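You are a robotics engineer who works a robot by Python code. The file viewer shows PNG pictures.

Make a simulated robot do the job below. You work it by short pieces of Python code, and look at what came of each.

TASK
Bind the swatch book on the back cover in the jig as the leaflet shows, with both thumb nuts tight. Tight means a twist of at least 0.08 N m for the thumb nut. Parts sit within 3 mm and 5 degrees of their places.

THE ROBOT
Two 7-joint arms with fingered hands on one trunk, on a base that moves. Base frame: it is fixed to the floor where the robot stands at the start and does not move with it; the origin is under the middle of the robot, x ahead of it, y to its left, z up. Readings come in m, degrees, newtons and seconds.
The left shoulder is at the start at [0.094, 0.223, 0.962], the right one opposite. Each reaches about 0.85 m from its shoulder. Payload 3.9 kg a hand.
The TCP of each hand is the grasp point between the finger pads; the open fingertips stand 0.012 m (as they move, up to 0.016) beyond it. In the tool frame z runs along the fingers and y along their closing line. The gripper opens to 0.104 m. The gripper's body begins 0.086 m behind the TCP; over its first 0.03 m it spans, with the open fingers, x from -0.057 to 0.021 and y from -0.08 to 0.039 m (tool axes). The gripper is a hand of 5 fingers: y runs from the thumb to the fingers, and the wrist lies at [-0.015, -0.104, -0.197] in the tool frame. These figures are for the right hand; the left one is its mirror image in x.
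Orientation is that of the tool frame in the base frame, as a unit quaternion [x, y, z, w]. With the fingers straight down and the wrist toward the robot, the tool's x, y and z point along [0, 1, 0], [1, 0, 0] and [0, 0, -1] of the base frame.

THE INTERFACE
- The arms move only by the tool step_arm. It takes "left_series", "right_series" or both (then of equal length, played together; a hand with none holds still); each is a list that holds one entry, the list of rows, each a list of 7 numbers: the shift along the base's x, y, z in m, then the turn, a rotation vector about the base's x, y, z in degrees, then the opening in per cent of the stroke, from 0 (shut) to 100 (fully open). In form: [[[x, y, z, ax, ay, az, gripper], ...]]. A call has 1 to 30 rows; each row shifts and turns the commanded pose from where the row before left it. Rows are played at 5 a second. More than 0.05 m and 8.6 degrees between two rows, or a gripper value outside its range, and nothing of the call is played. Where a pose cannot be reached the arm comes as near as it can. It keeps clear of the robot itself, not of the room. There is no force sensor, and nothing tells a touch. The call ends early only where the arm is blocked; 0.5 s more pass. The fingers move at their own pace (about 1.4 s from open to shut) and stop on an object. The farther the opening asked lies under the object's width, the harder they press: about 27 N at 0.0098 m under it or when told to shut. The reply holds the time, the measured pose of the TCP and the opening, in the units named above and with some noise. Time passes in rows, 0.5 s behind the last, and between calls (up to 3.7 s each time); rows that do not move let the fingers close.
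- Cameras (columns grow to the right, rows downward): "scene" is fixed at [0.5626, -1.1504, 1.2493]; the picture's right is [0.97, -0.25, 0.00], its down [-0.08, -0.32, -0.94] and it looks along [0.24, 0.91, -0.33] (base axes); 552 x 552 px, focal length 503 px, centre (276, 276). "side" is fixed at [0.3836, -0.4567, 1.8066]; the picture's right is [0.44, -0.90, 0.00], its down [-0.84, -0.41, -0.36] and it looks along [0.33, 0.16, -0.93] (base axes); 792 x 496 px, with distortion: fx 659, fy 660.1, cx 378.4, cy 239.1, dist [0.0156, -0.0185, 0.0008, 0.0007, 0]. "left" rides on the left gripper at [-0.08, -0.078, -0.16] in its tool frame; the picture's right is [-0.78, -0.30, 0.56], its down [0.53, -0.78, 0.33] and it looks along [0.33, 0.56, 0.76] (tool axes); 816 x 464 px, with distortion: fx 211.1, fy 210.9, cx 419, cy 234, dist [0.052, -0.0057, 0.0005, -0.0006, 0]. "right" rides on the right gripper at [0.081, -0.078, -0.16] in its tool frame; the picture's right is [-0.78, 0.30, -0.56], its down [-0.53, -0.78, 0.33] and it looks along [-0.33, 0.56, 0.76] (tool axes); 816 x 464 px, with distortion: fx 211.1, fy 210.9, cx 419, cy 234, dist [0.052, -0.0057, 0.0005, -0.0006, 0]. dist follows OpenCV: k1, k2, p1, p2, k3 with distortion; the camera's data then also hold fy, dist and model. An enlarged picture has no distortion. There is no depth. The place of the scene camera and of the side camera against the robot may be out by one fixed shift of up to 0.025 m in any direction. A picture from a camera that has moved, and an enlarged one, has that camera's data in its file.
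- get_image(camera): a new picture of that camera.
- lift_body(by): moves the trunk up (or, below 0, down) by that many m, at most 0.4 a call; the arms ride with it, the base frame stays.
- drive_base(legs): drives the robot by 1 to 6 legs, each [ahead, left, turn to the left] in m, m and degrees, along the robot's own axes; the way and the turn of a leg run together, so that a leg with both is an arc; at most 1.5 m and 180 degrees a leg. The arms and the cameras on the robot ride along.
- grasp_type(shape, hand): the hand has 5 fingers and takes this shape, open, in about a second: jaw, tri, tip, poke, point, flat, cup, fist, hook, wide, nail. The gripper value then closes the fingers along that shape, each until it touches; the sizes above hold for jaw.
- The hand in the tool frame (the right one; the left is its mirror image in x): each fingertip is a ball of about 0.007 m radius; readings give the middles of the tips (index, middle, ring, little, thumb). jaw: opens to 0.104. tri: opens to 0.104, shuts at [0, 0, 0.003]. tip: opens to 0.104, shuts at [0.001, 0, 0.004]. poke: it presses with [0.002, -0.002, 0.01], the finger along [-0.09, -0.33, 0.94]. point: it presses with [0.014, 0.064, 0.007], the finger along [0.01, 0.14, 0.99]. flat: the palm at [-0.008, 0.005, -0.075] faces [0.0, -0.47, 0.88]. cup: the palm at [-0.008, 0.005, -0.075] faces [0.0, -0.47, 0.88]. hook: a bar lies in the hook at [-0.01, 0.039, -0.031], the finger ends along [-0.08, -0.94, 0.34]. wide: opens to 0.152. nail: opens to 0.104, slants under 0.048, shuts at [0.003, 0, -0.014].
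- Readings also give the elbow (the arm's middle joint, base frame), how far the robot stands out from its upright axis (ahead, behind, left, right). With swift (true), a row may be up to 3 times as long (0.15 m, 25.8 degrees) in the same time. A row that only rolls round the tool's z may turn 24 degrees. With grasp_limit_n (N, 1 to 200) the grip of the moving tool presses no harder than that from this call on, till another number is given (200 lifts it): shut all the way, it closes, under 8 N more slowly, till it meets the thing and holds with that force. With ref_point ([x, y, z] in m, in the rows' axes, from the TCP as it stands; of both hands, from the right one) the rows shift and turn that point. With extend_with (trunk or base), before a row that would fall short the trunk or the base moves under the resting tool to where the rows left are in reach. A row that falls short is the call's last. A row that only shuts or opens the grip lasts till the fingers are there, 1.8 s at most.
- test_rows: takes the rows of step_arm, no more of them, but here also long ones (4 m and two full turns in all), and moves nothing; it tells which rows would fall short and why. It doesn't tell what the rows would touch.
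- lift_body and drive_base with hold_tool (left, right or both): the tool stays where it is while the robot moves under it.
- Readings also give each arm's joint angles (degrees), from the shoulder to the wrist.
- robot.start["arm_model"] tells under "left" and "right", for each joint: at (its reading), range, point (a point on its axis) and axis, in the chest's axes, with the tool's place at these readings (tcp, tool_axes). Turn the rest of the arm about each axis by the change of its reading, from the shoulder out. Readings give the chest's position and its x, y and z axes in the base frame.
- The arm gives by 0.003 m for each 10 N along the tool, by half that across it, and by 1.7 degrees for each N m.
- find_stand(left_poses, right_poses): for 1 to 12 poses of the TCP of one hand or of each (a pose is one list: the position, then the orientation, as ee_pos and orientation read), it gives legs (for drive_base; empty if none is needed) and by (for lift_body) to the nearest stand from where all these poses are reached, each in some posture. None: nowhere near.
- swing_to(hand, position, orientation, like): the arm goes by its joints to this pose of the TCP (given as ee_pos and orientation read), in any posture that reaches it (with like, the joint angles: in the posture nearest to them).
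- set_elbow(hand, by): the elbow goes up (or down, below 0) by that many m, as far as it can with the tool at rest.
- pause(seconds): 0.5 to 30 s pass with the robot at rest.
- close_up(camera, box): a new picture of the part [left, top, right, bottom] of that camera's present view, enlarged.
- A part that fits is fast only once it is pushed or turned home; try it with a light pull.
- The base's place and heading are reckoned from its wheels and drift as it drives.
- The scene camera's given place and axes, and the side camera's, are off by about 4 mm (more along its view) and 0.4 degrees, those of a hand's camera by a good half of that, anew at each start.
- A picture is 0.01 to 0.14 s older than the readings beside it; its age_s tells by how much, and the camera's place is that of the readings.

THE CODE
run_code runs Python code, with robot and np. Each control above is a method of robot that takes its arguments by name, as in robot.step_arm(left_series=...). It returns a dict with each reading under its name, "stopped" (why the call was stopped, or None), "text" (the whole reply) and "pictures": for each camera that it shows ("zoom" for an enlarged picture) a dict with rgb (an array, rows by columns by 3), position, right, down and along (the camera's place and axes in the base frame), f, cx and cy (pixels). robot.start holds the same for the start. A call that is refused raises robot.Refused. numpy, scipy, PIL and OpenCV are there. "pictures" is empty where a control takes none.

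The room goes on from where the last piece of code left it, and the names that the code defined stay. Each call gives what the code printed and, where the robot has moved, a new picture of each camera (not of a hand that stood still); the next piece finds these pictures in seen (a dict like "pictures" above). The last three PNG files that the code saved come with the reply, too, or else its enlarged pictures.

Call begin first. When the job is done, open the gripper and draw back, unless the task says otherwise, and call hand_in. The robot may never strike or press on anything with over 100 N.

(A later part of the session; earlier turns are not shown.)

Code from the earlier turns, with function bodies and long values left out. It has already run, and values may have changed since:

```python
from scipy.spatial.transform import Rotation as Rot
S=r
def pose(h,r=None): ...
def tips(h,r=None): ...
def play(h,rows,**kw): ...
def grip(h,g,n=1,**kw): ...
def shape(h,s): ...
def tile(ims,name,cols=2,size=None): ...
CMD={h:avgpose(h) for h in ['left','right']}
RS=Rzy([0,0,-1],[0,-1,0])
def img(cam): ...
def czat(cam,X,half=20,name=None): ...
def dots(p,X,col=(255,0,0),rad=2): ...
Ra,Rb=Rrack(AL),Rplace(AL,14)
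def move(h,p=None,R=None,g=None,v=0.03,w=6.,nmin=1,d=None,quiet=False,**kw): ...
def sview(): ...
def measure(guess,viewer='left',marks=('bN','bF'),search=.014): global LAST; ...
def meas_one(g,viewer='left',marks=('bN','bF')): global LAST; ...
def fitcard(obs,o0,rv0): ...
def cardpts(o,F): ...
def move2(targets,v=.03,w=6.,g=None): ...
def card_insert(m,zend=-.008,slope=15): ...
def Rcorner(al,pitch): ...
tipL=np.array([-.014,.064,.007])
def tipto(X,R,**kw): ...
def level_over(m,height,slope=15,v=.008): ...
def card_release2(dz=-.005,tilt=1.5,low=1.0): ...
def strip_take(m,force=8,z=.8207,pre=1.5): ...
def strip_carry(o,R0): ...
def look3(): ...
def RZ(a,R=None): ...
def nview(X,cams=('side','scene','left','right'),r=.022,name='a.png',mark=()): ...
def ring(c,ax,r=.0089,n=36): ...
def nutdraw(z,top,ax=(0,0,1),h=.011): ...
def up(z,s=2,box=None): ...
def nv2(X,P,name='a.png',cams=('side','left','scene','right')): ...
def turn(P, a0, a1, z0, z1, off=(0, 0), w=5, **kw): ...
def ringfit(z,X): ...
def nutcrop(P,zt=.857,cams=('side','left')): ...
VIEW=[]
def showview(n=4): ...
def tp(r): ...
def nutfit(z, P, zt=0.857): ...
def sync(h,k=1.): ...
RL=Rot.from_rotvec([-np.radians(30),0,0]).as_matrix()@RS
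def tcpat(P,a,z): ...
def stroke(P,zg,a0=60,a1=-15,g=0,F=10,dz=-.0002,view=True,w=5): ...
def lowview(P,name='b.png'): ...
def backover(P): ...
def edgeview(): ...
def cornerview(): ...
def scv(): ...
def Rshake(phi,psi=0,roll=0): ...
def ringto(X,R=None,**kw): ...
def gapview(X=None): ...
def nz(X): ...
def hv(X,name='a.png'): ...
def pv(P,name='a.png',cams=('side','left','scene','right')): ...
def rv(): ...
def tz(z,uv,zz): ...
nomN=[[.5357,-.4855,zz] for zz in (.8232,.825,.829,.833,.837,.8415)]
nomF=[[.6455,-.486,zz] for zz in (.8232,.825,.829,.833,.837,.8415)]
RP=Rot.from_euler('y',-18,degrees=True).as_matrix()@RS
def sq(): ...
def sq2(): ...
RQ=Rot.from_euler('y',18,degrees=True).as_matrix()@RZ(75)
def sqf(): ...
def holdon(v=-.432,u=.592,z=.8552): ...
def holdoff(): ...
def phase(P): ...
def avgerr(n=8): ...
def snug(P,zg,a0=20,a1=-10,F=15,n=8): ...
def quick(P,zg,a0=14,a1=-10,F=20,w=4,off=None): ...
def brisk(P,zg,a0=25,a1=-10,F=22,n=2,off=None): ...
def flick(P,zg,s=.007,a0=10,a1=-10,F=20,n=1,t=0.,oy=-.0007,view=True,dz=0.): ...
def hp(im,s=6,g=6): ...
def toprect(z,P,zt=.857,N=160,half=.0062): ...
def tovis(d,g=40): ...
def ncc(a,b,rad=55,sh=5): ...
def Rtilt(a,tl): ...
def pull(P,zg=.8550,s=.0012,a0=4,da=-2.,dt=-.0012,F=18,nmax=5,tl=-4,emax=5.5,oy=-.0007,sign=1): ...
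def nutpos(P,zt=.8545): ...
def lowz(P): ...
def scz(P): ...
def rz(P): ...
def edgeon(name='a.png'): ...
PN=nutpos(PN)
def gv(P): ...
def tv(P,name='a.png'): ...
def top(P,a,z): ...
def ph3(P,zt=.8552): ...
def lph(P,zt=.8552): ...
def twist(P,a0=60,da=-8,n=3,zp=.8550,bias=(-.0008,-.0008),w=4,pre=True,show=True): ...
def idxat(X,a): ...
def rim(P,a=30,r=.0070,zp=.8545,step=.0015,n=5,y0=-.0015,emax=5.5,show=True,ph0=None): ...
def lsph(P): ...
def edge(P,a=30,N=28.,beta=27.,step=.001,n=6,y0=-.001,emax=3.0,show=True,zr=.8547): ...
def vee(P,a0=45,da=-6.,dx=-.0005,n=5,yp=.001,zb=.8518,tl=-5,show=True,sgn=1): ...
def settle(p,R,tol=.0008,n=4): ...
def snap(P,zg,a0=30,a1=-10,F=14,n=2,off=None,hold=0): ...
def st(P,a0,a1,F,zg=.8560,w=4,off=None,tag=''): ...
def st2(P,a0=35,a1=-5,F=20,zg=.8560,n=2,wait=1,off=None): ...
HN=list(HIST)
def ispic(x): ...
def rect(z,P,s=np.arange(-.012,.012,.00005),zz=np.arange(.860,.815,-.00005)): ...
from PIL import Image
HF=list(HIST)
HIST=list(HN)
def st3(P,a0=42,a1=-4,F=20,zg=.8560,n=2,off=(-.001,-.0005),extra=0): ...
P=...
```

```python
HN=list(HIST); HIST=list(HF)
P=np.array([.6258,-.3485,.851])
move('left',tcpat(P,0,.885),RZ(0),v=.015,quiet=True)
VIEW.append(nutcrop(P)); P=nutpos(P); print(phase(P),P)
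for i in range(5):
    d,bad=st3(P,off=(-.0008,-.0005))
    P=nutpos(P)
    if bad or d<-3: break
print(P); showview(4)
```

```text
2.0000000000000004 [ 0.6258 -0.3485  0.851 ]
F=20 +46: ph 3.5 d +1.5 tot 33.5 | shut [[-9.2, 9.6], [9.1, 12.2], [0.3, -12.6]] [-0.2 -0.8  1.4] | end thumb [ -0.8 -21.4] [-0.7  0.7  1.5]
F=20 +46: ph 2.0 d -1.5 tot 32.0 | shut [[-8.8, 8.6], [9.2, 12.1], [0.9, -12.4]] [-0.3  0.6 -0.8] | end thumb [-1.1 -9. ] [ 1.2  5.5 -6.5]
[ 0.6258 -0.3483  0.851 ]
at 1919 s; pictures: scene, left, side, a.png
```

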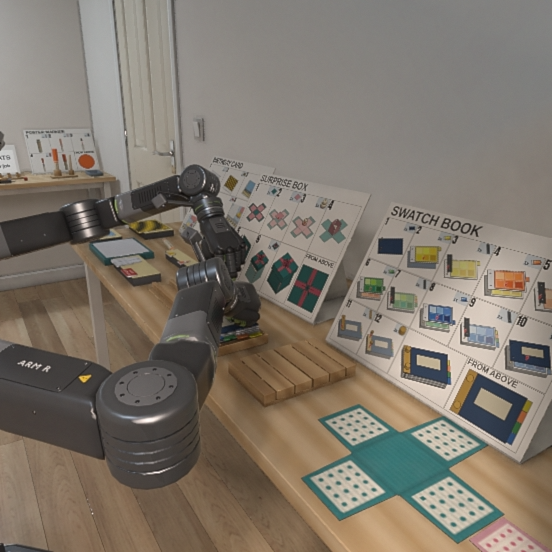

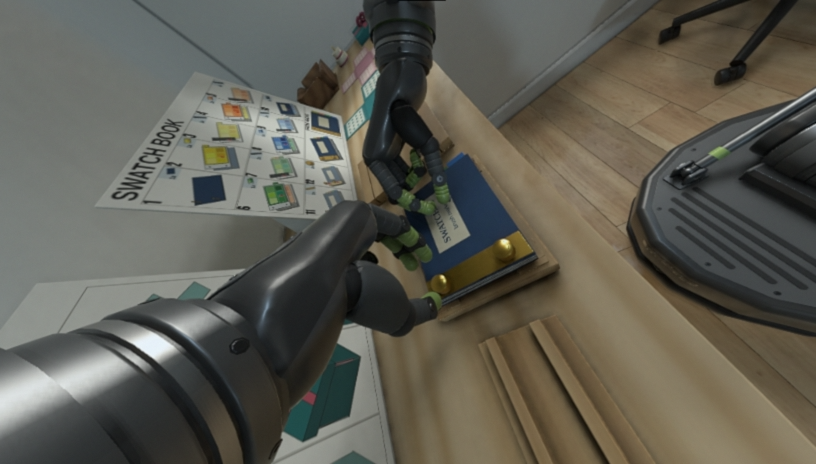

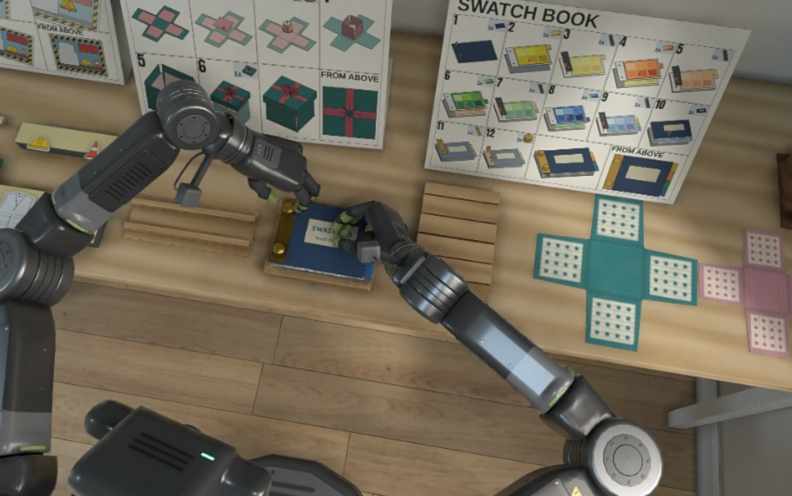

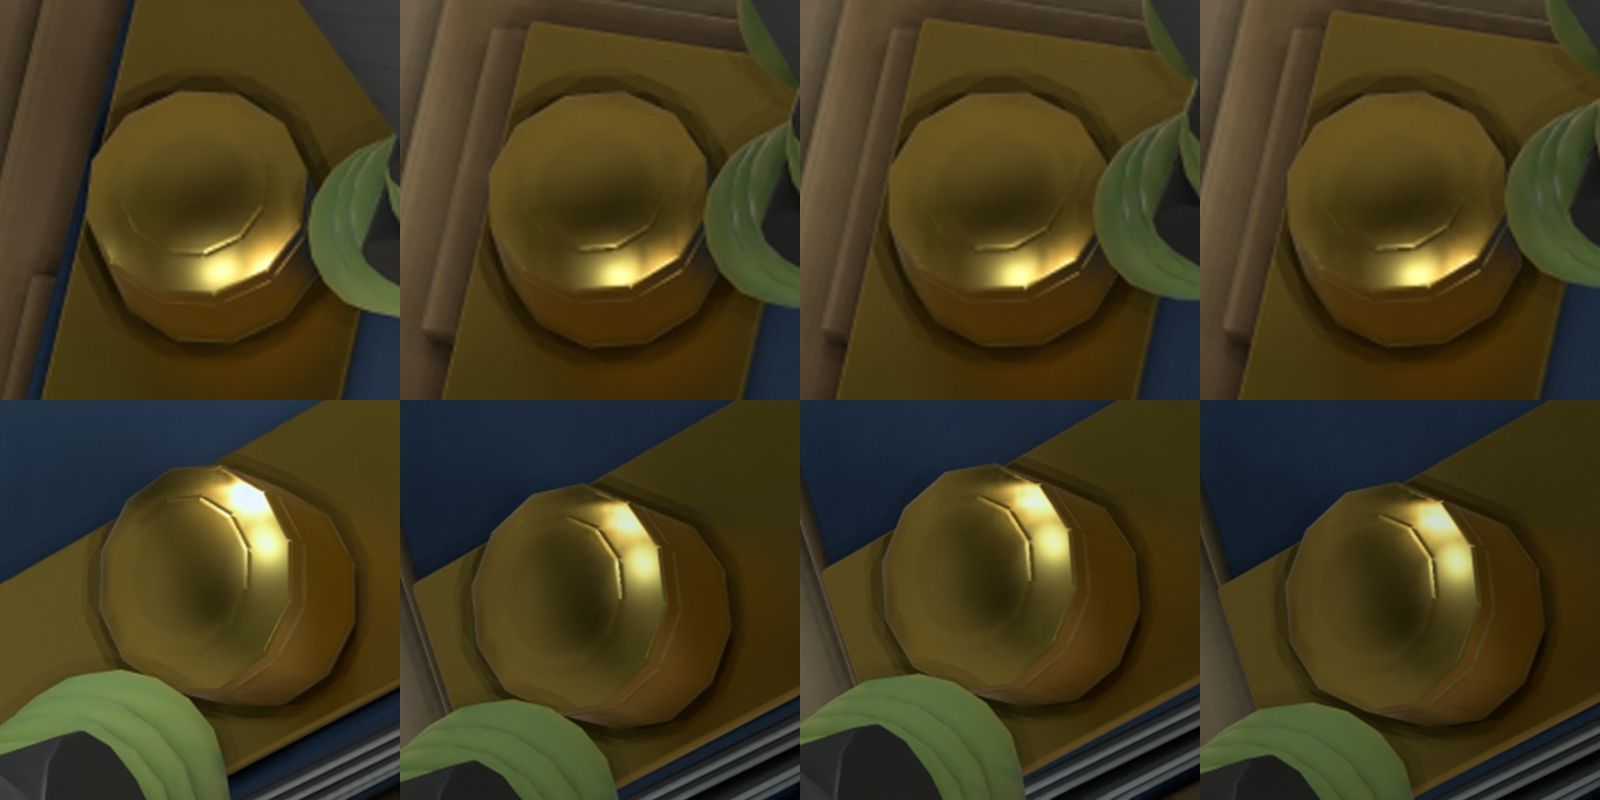

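```python
d=st(P,12,-10,11,zg=.8565,w=4,off=(-.0003,-.0006))
HF=list(HIST)
move('left',[.62,-.28,.905],RS,v=.02,quiet=True)
holdoff()
move('left',[.66,-.25,.89],RL,v=.02,quiet=True)
move('left',[.66,-.25,.86],RL,v=.01)
cv=cornerview()
tile([scv(),sq(),sqf()],'b.png',cols=3)
```

```text
F=11 stroke +22: phase 2.0 d +0.0 total 32.0
   shut (0.01, [[-8.9, 11.8, 3.3], [8.5, 12.6, 3.8], [0.5, -12.6, 2.9]]) [ 0.6 -0.8  0. ] 
   end  (0.0073, [[-7.3, 9.0, 3.1], [9.3, 9.5, 4.4], [-0.1, -9.1, 1.6]]) [ 1.1 -1.1  1.1]
left at [ 0.6598 -0.2499  0.8579] err mm [-0.2  0.1 -2.1] deg [-0.1 -0.1  0.3] open 0.0257 q [ 92.  32. -55.  60. 126. -78. -67.]
at 1936 s; pictures: scene, right, left, side, a.png, b.png
```

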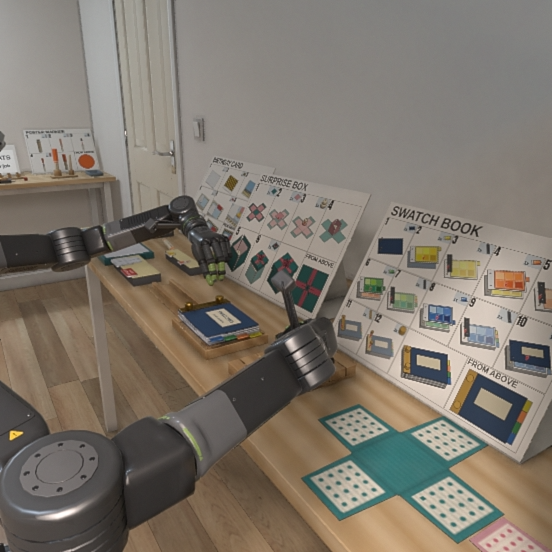

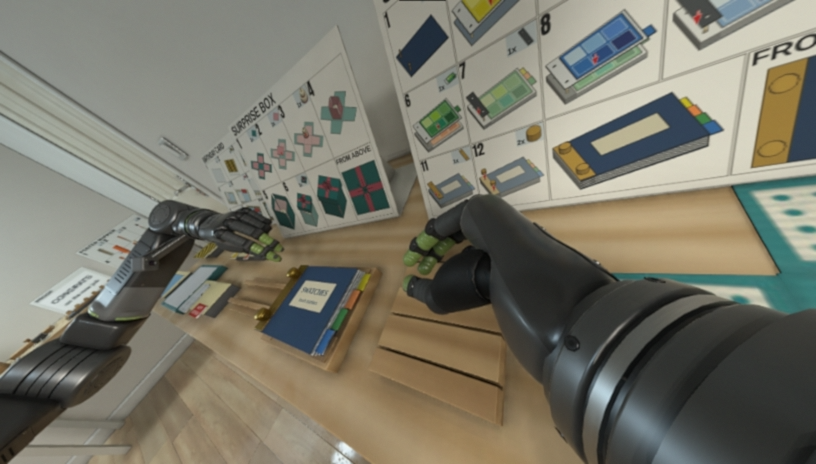

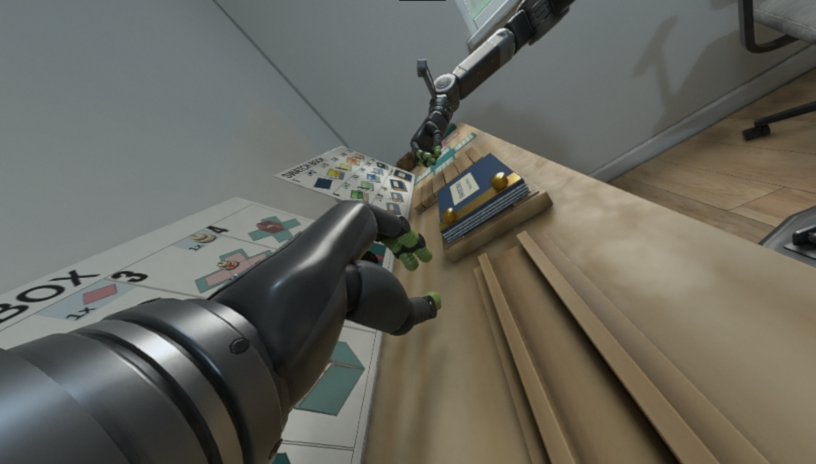

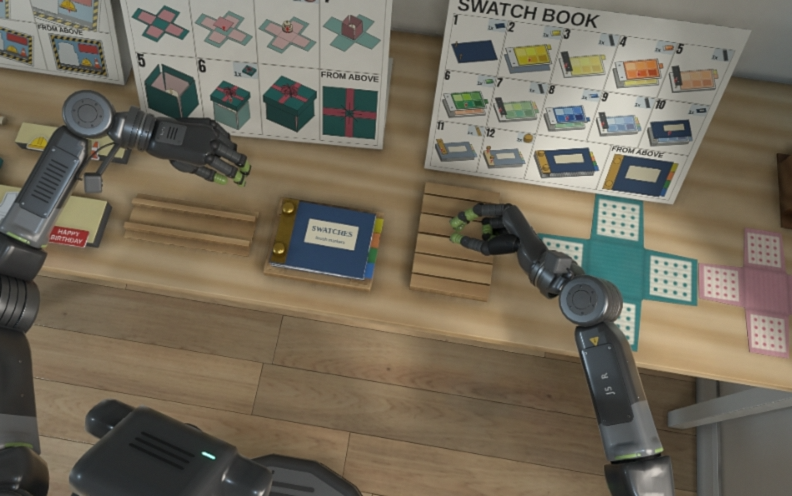

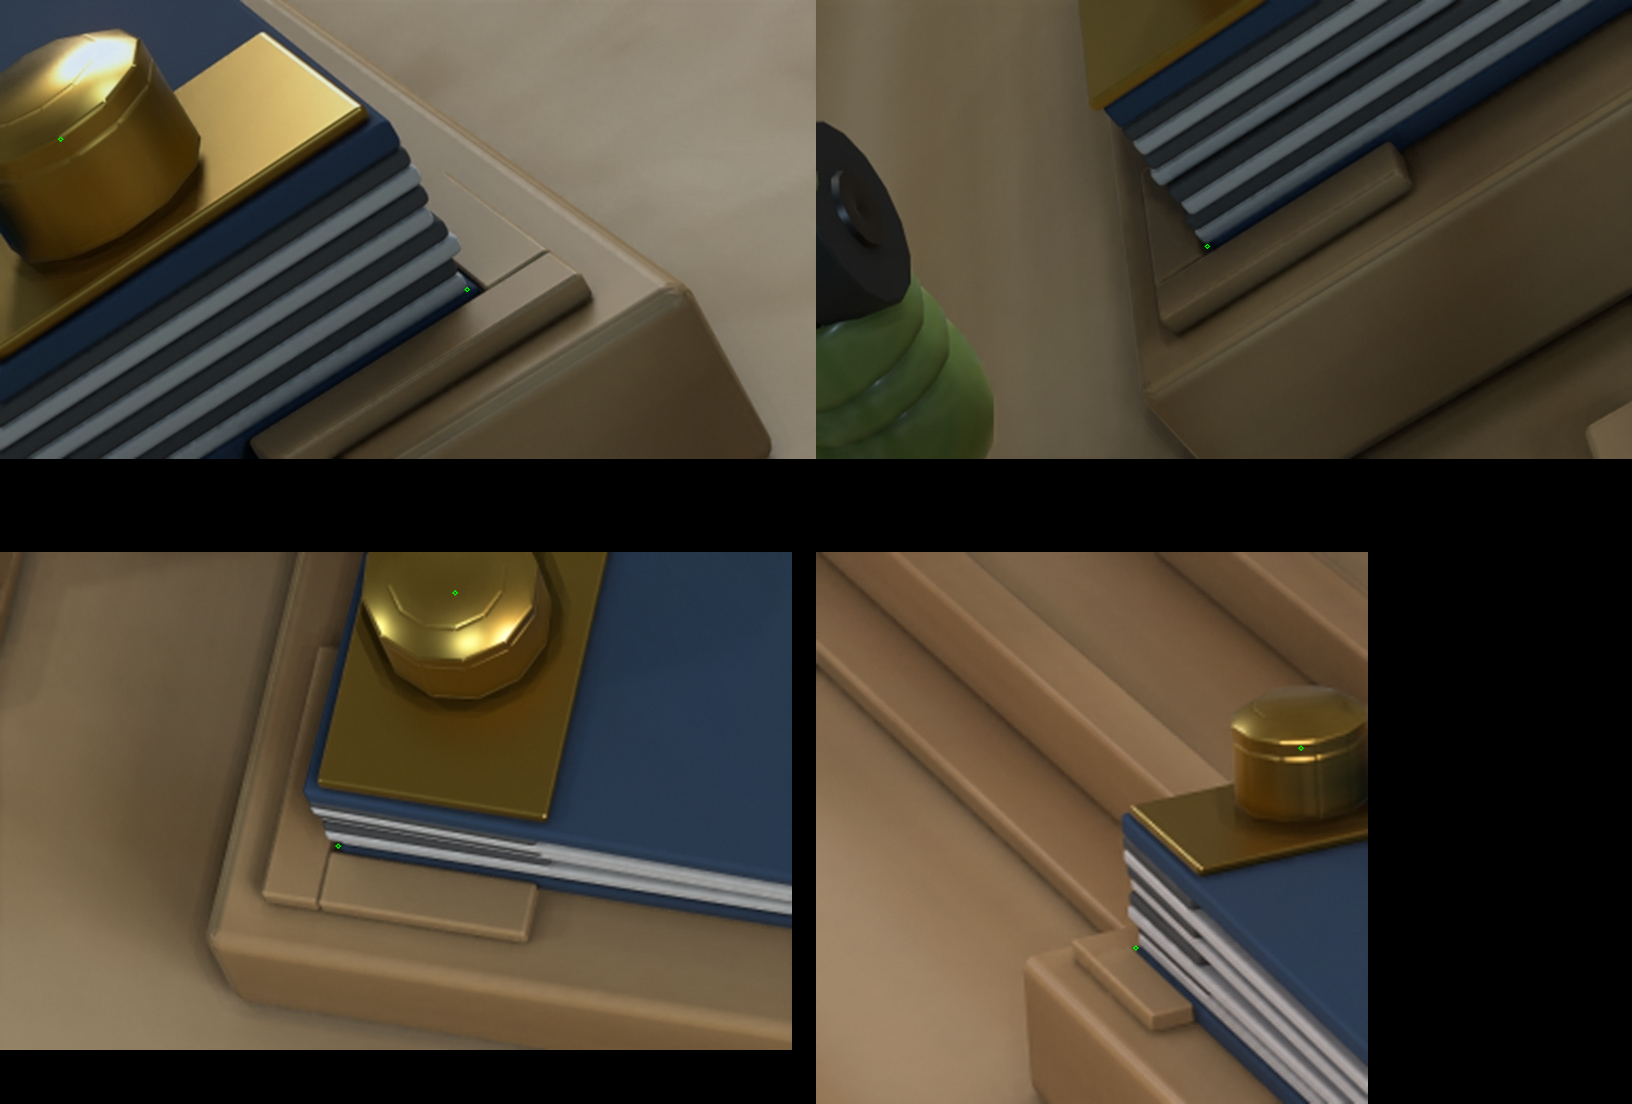

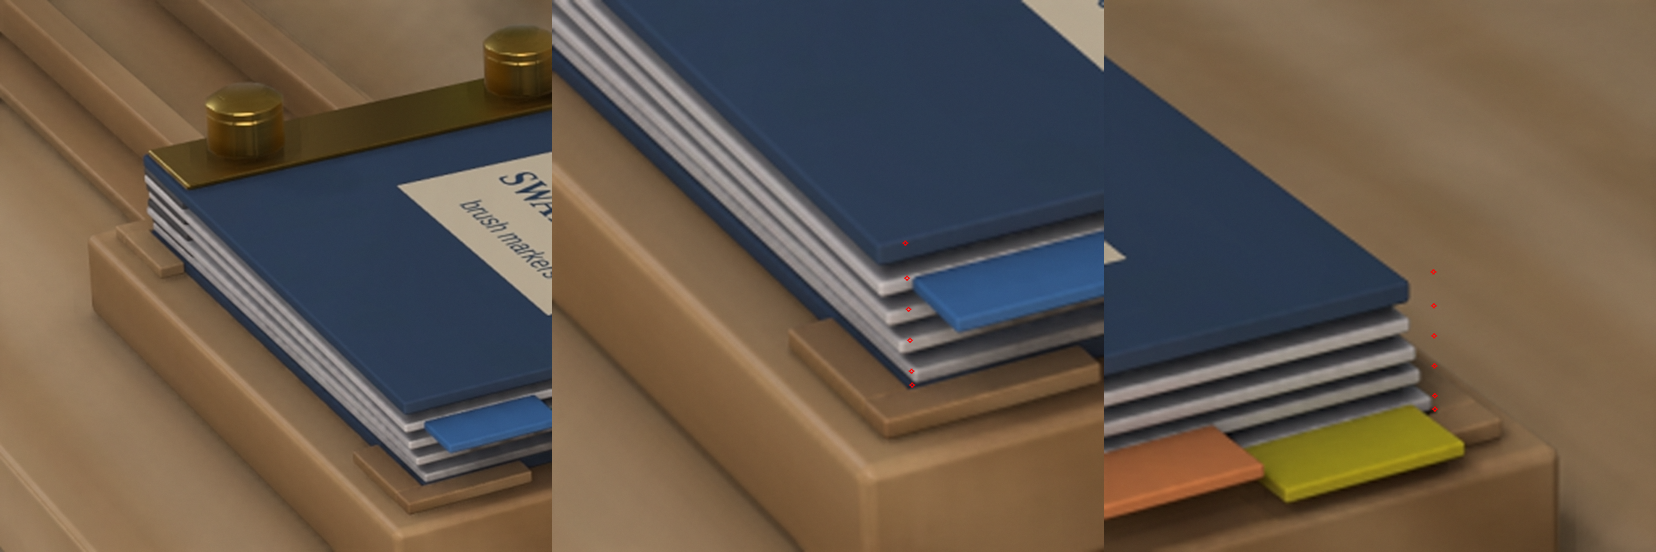

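```python
print(np.round(RP,3).tolist(), np.round(RQ,3).tolist())
print(np.round(nomN,4).tolist(), np.round(nomF,4).tolist())
X=np.array([.51,-.447,.832]); print('tcp',X-RP@tipL,'wrist',X-RP@tipL+RP@np.array([.015,-.104,-.197]),'cam',X-RP@tipL+RP@np.array([-.08,-.078,-.16]))
print(pose('right')[0], np.round(S['right_elbow'],3) if 'right_elbow' in S else list(S.keys()))
```

```text
[[0.951, 0.0, 0.309], [0.0, -1.0, 0.0], [0.309, 0.0, -0.951]] [[0.246, 0.919, -0.309], [0.966, -0.259, 0.0], [-0.08, -0.298, -0.951]]
[[0.5357, -0.4855, 0.8232], [0.5357, -0.4855, 0.825], [0.5357, -0.4855, 0.829], [0.5357, -0.4855, 0.833], [0.5357, -0.4855, 0.837], [0.5357, -0.4855, 0.8415]] [[0.6455, -0.486, 0.8232], [0.6455, -0.486, 0.825], [0.6455, -0.486, 0.829], [0.6455, -0.486, 0.833], [0.6455, -0.486, 0.837], [0.6455, -0.486, 0.8415]]
tcp [ 0.5212 -0.383   0.843 ] wrist [ 0.4745 -0.279   1.035 ] cam [ 0.3956 -0.305   0.9704]
[ 0.6207 -0.6201  0.8756] [ 0.47  -0.783  0.933]
at 1936 s; pictures: none, as the robot has not moved
```

```python
move('left',[.65,-.25,.90],RL,v=.015,quiet=True)
move('left',[.58,-.29,.925],RS,v=.025,quiet=True)
shape('left','point')
f=np.array(S['left_fingertips']); print(np.round(f,4).tolist())
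X=np.array([.531,-.447,.832]); W=(X-RP@tipL)+f@RP.T
print(np.round(W,4).tolist()); print('to near nut',np.round(np.linalg.norm(W-PN,axis=1),3))
tipto([.512,-.447,.88],RP,v=.02,w=5)
print(np.round(tips('left'),4).tolist())
```

```text
[[-0.0143, 0.0669, -0.0017], [0.0094, -0.008, -0.0523], [0.0269, -0.0104, -0.0569], [0.0375, -0.0112, -0.0609], [-0.0173, 0.0331, -0.028]]
[[0.528, -0.4499, 0.8402], [0.5349, -0.375, 0.8956], [0.5502, -0.3726, 0.9054], [0.559, -0.3718, 0.9125], [0.517, -0.4161, 0.8643]]
to near nut [0.106 0.056 0.06  0.066 0.079]
left at [ 0.525  -0.3824  0.8917] err mm [1.9 0.6 0.7] deg [-0.2  0.1  0.6] open 0.0961 q [111.  28. -74. 107.  90. -67. -15.]
[[0.5129, -0.4444, 0.8876], [0.5173, -0.375, 0.9492], [0.5298, -0.3724, 0.9583], [0.5385, -0.372, 0.9669], [0.5, -0.4138, 0.9117]]
at 1942 s; pictures: scene, left, side
```

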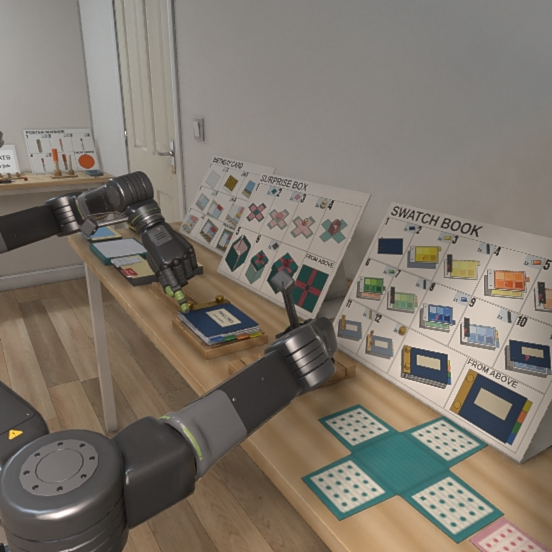

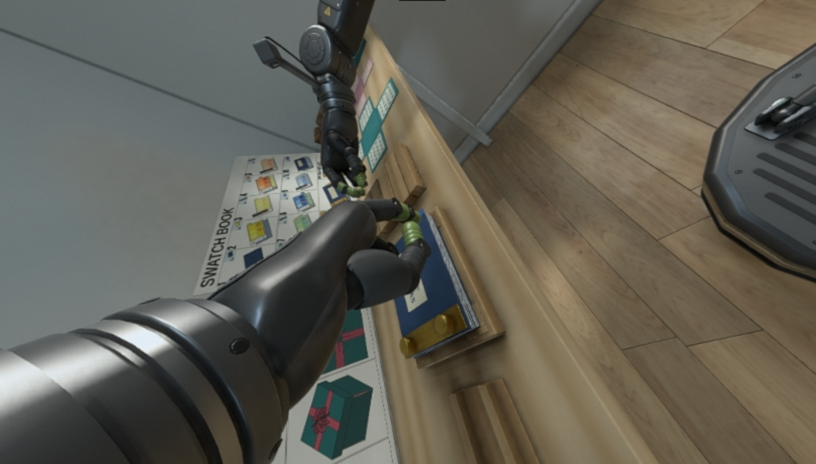

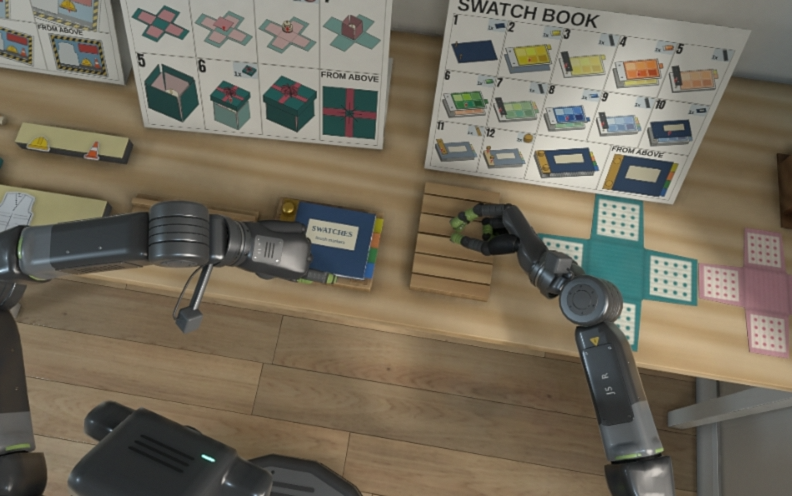

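```python
tipto([.518,-.447,.845],RP,v=.012,quiet=True); sync('left',.8)
tipto([.521,-.447,.8255],RP,v=.006); sync('left',.6)
V=[]
for u in (.526,.5285,.530):
    tipto([u,-.447,.8255],RP,v=.0012,quiet=True); print(u,np.round(tips('left')[0],4)); V.append(sq())
tile(V,'a.png',cols=3)
```

```text
left at [ 0.5339 -0.3834  0.8357] err mm [ 1.8 -0.4 -0.8] deg [-0.2  0.2  0.6] open 0.0961 q [106.  29. -77. 108.  85. -62. -16.]
0.526 [ 0.5244 -0.4452  0.8323]
0.5285 [ 0.5272 -0.4447  0.8329]
0.53 [ 0.5288 -0.4456  0.8329]
at 1947 s; pictures: scene, left, side, a.png
```

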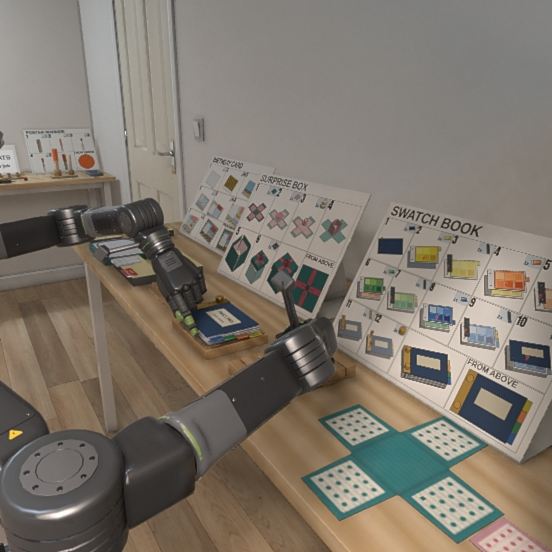

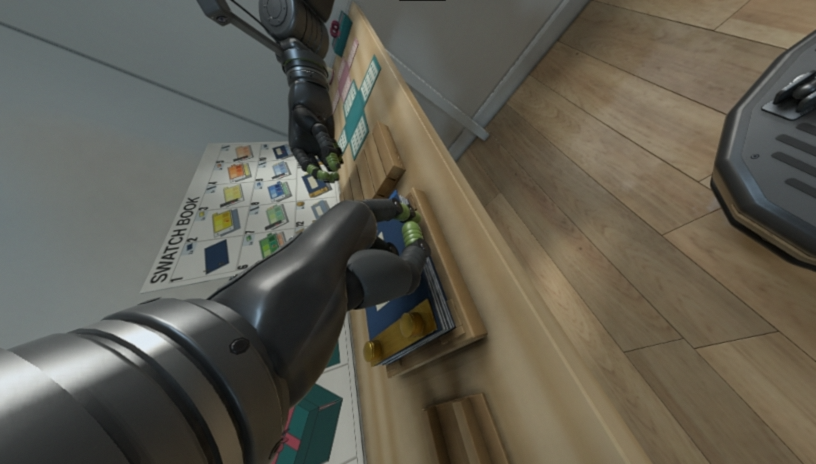

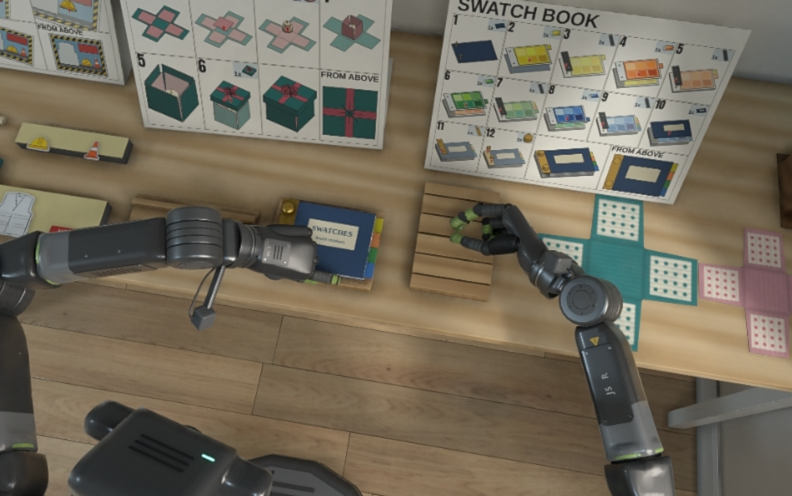

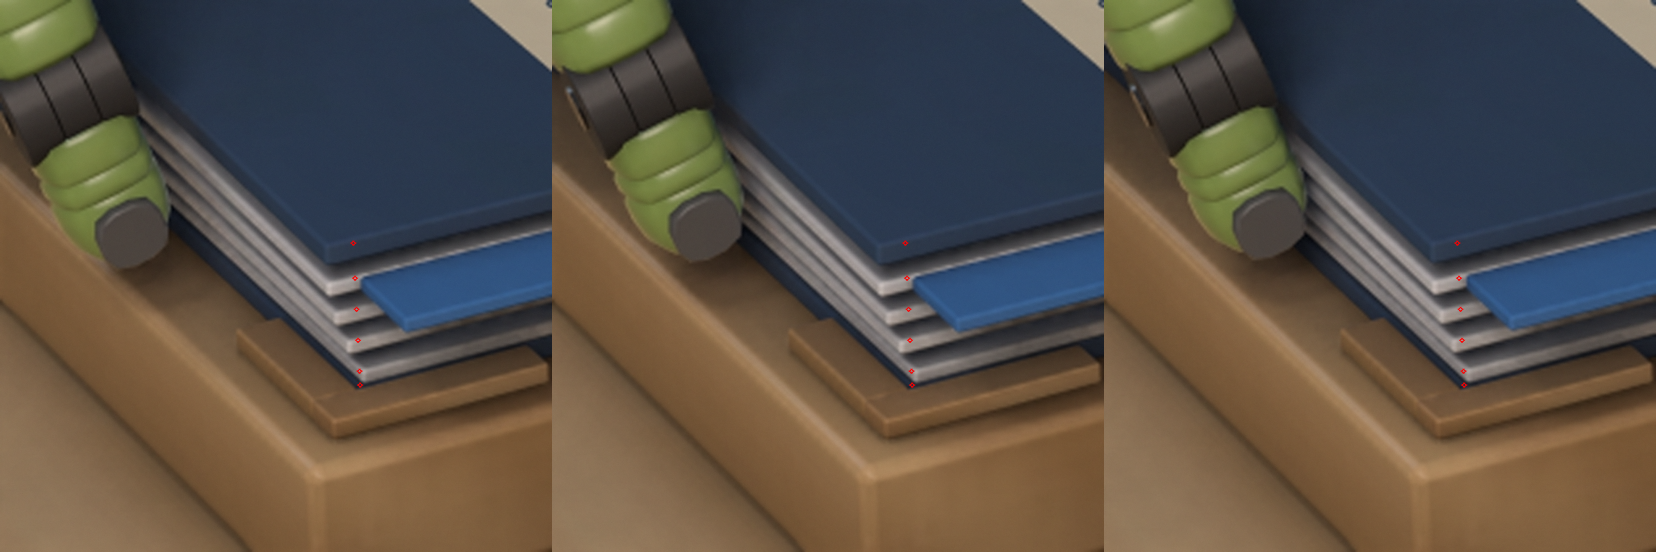

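```python
V=[]
for u in (.5308,.5316):
    tipto([u,-.447,.8255],RP,v=.0008,quiet=True); print(u,np.round(tips('left')[0],4)); V.append(sq())
V.append(sqf())
tile(V,'a.png',cols=3)
```

```text
0.5308 [ 0.5288 -0.4456  0.8328]
0.5316 [ 0.5303 -0.4462  0.8324]
at 1947 s; pictures: scene, side, a.png
```

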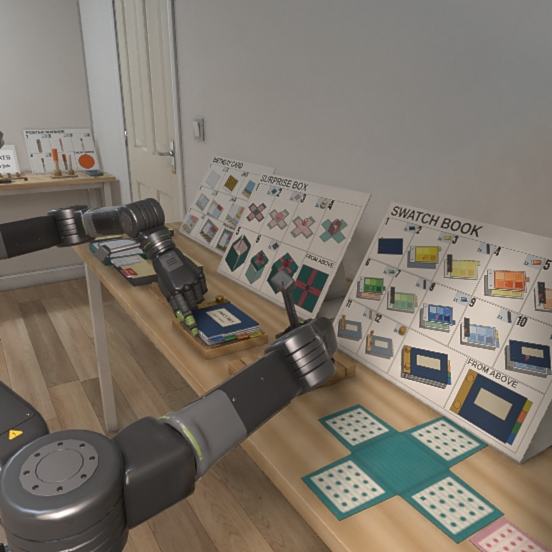

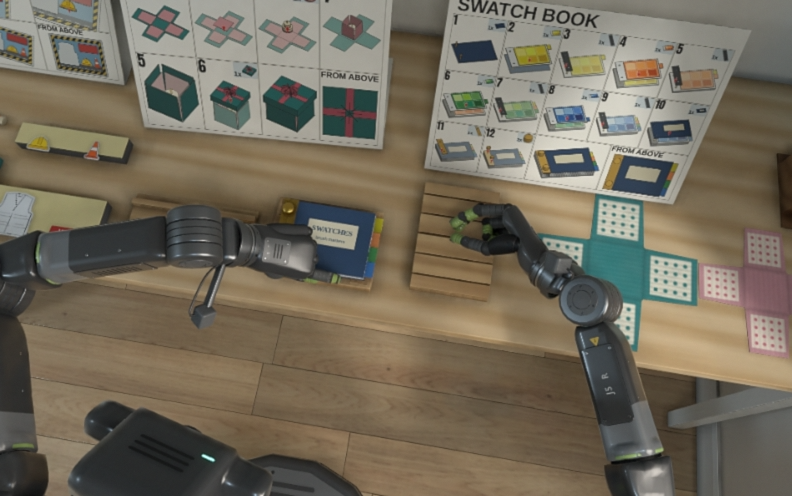

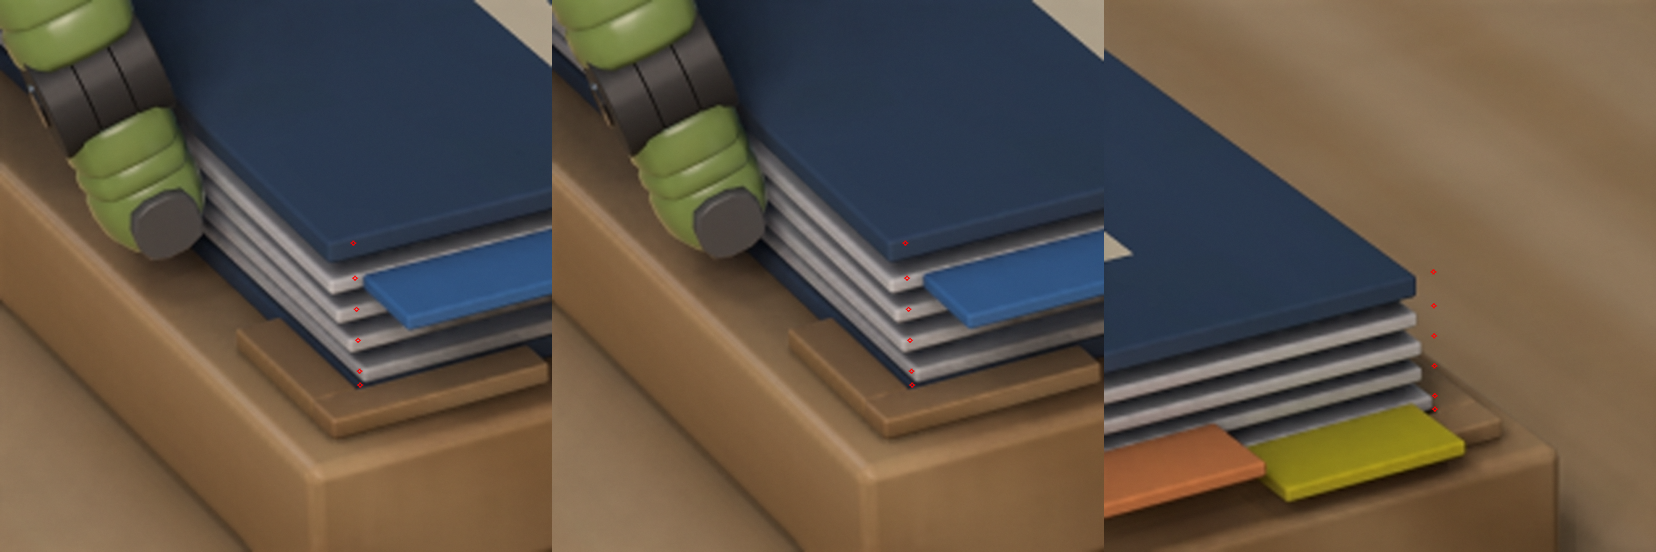

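```python
V=[]
tipto([.5326,-.447,.8257],RP,v=.0008,quiet=True); print(np.round(tips('left')[0],4)); V.append(sq())
V.append(sqf()); V.append(scv())
tile(V,'a.png',cols=3)
```

```text
[ 0.5308 -0.4454  0.8339]
at 1948 s; pictures: scene, left, side, a.png
```

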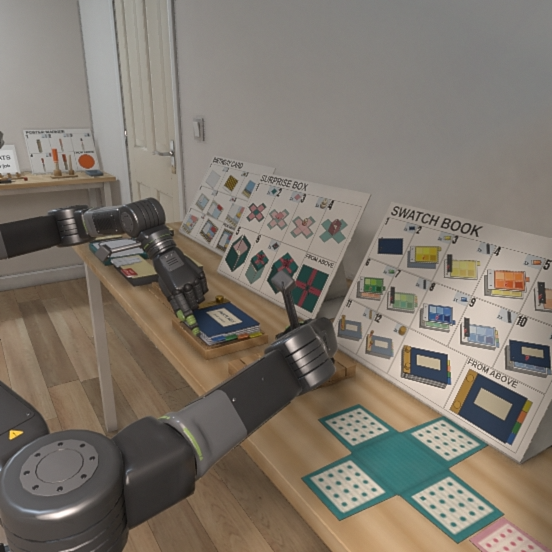

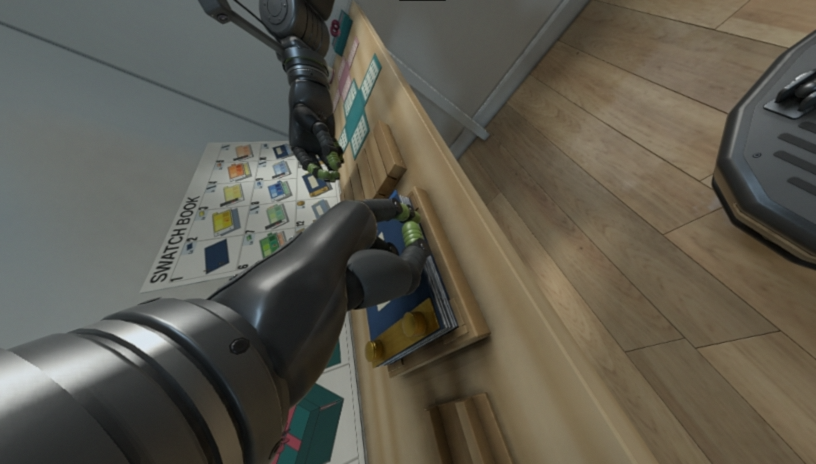

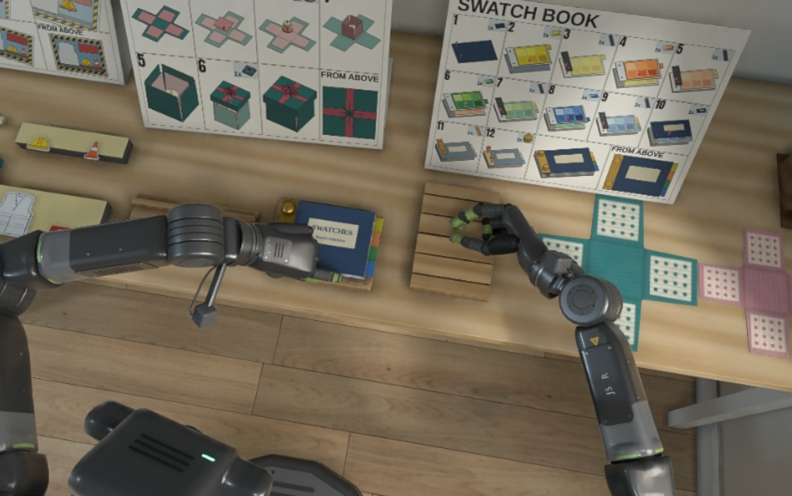

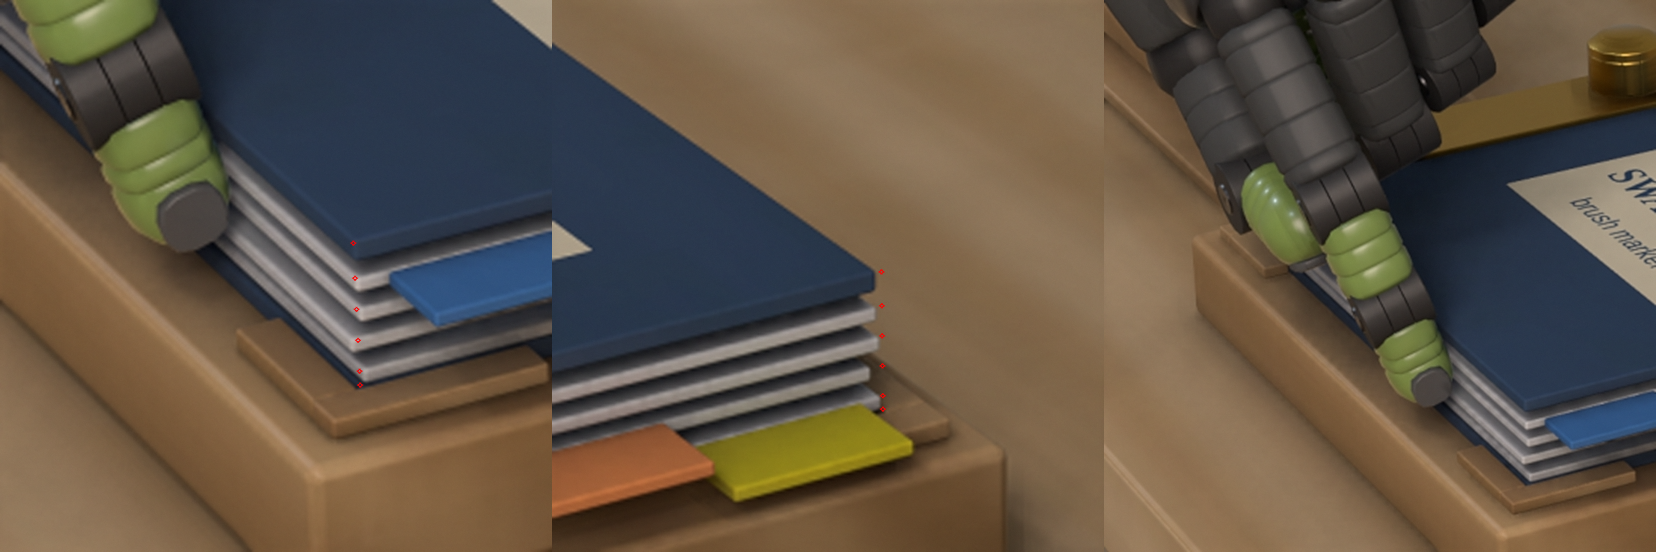

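```python
tipto([.518,-.447,.8265],RP,v=.003,quiet=True)
tipto([.510,-.447,.885],RP,v=.012,quiet=True)
move('left',[.56,-.27,.94],RS,v=.025,quiet=True)
shape('left','tri')
move('left',[.60,-.22,.92],RS,v=.025,quiet=True)
for Q in (np.array([.5561,-.3482,.851]),np.array([.6258,-.3485,.851])):
    c=nutcrop(Q); VIEW.append(c); print(nutfit(c[0],Q),nutfit(c[1],Q),nutpos(Q))
zt=czat('side',[np.array([.53,-.33,.84]),np.array([.655,-.33,.84]),np.array([.53,-.50,.84]),np.array([.655,-.50,.84])],3)
zs_=czat('side',[np.array([.533,-.333,.843]),np.array([.649,-.333,.843]),np.array([.533,-.363,.843]),np.array([.649,-.363,.843])],2)
nomS=[[.5358,-.336,.8433],[.6458,-.3365,.8433],[.5358,-.360,.8433],[.6458,-.3605,.8433]]
tile([zt,dots(zs_,nomS,(255,0,0),2)],'a.png',cols=2)
tile([scv(),sq(),sqf()],'b.png',cols=3)
```

```text
(8.68, np.float64(9.0), [4, 11]) (7.92, np.float64(9.0), [-6, 5]) [ 0.5561 -0.3482  0.851 ]
(8.38, np.float64(2.0), [4, 12]) (3.82, np.float64(22.0), [-13, 4]) [ 0.6258 -0.3485  0.851 ]
at 1961 s; pictures: scene, left, side, a.png, b.png
```

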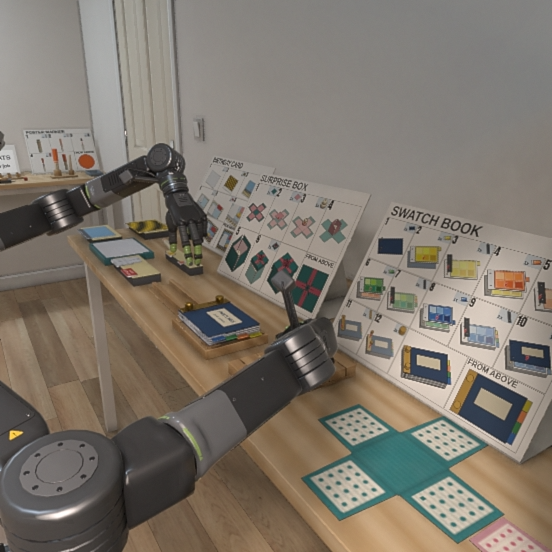

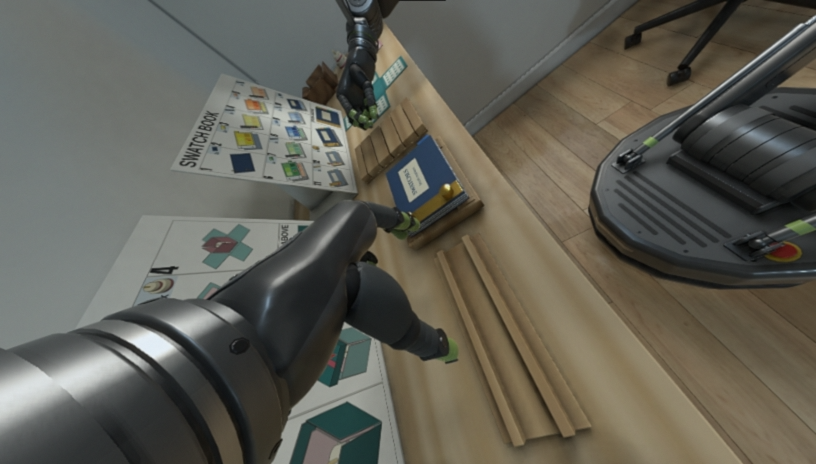

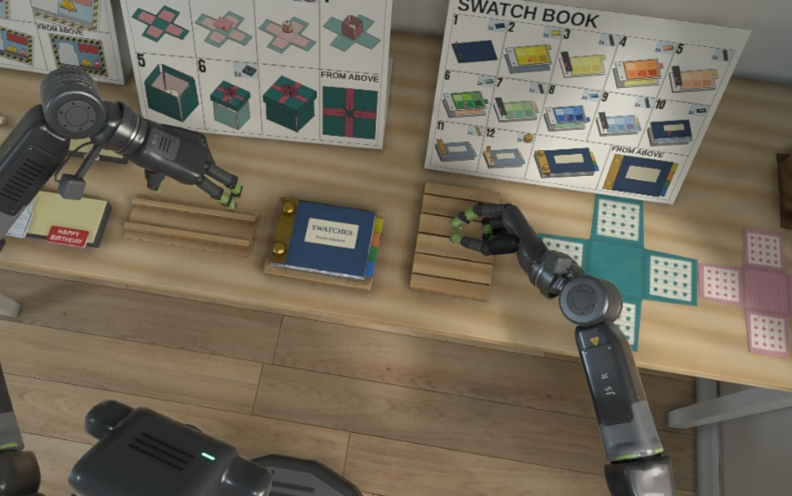

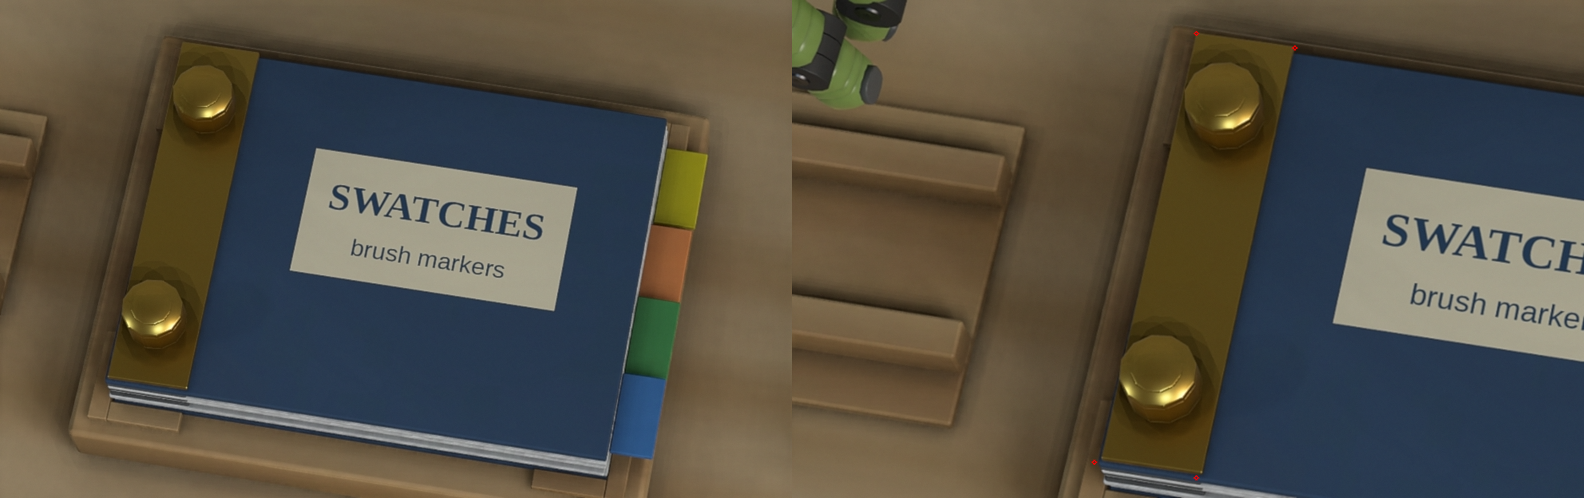

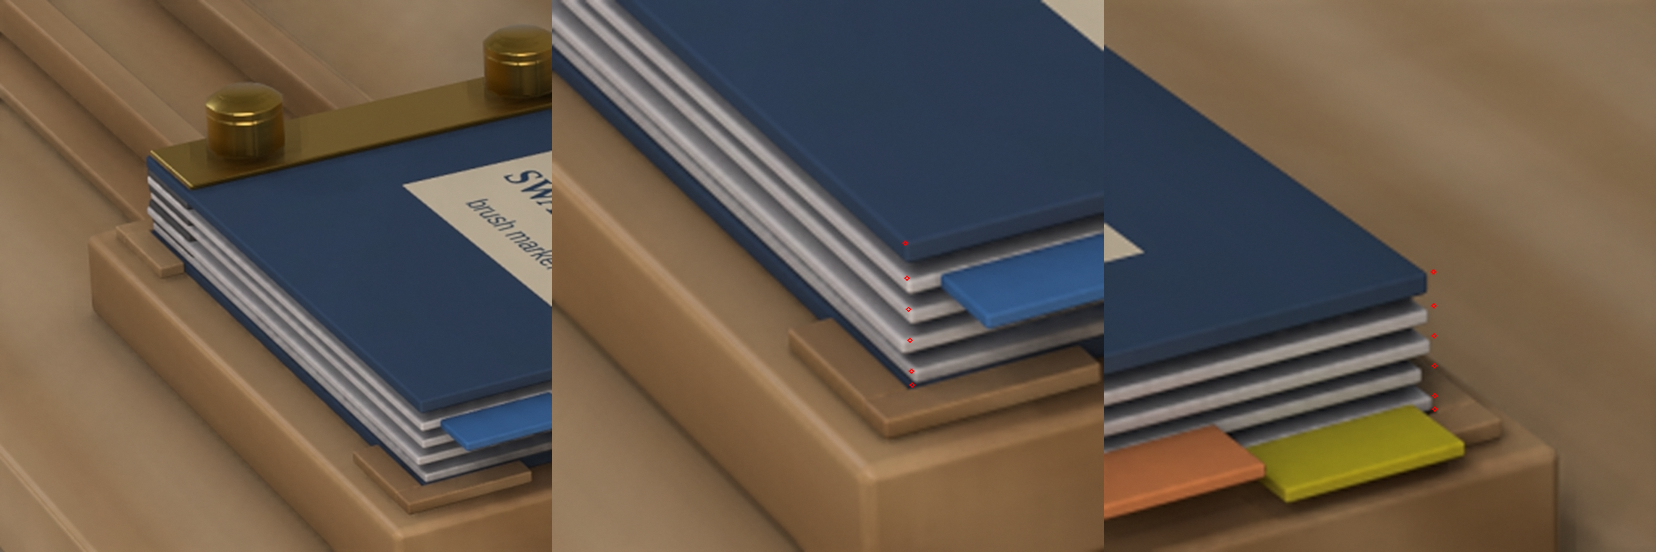

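```python
move('right',[.62,-.64,.93],Ra,v=.02,quiet=True)
move('right',[.60,-.74,.98],Ra,v=.03,quiet=True)
grip('right',100,1,grasp_limit_n=200)
move('left',[.55,-.14,.99],RS,v=.03,quiet=True)
grip('left',100,1,grasp_limit_n=200)
robot.pause(seconds=2)
print(pose('left')[0],pose('right')[0],S['left_opening'],S['right_opening'])
a0=robot.start['pictures']['side']['rgb']; a1=img('side')['rgb']
b0=robot.start['pictures']['scene']['rgb']; b1=img('scene')['rgb']
Image.fromarray(np.concatenate([a0,a1],0).astype(np.uint8)).save('a.png')
Image.fromarray(np.concatenate([b0,b1],1).astype(np.uint8)).save('b.png')
```

```text
[ 0.5485 -0.1415  0.9901] [ 0.6    -0.7403  0.9798] 0.0957 0.0967
at 1975 s; pictures: scene, right, left, side, a.png, b.png
```

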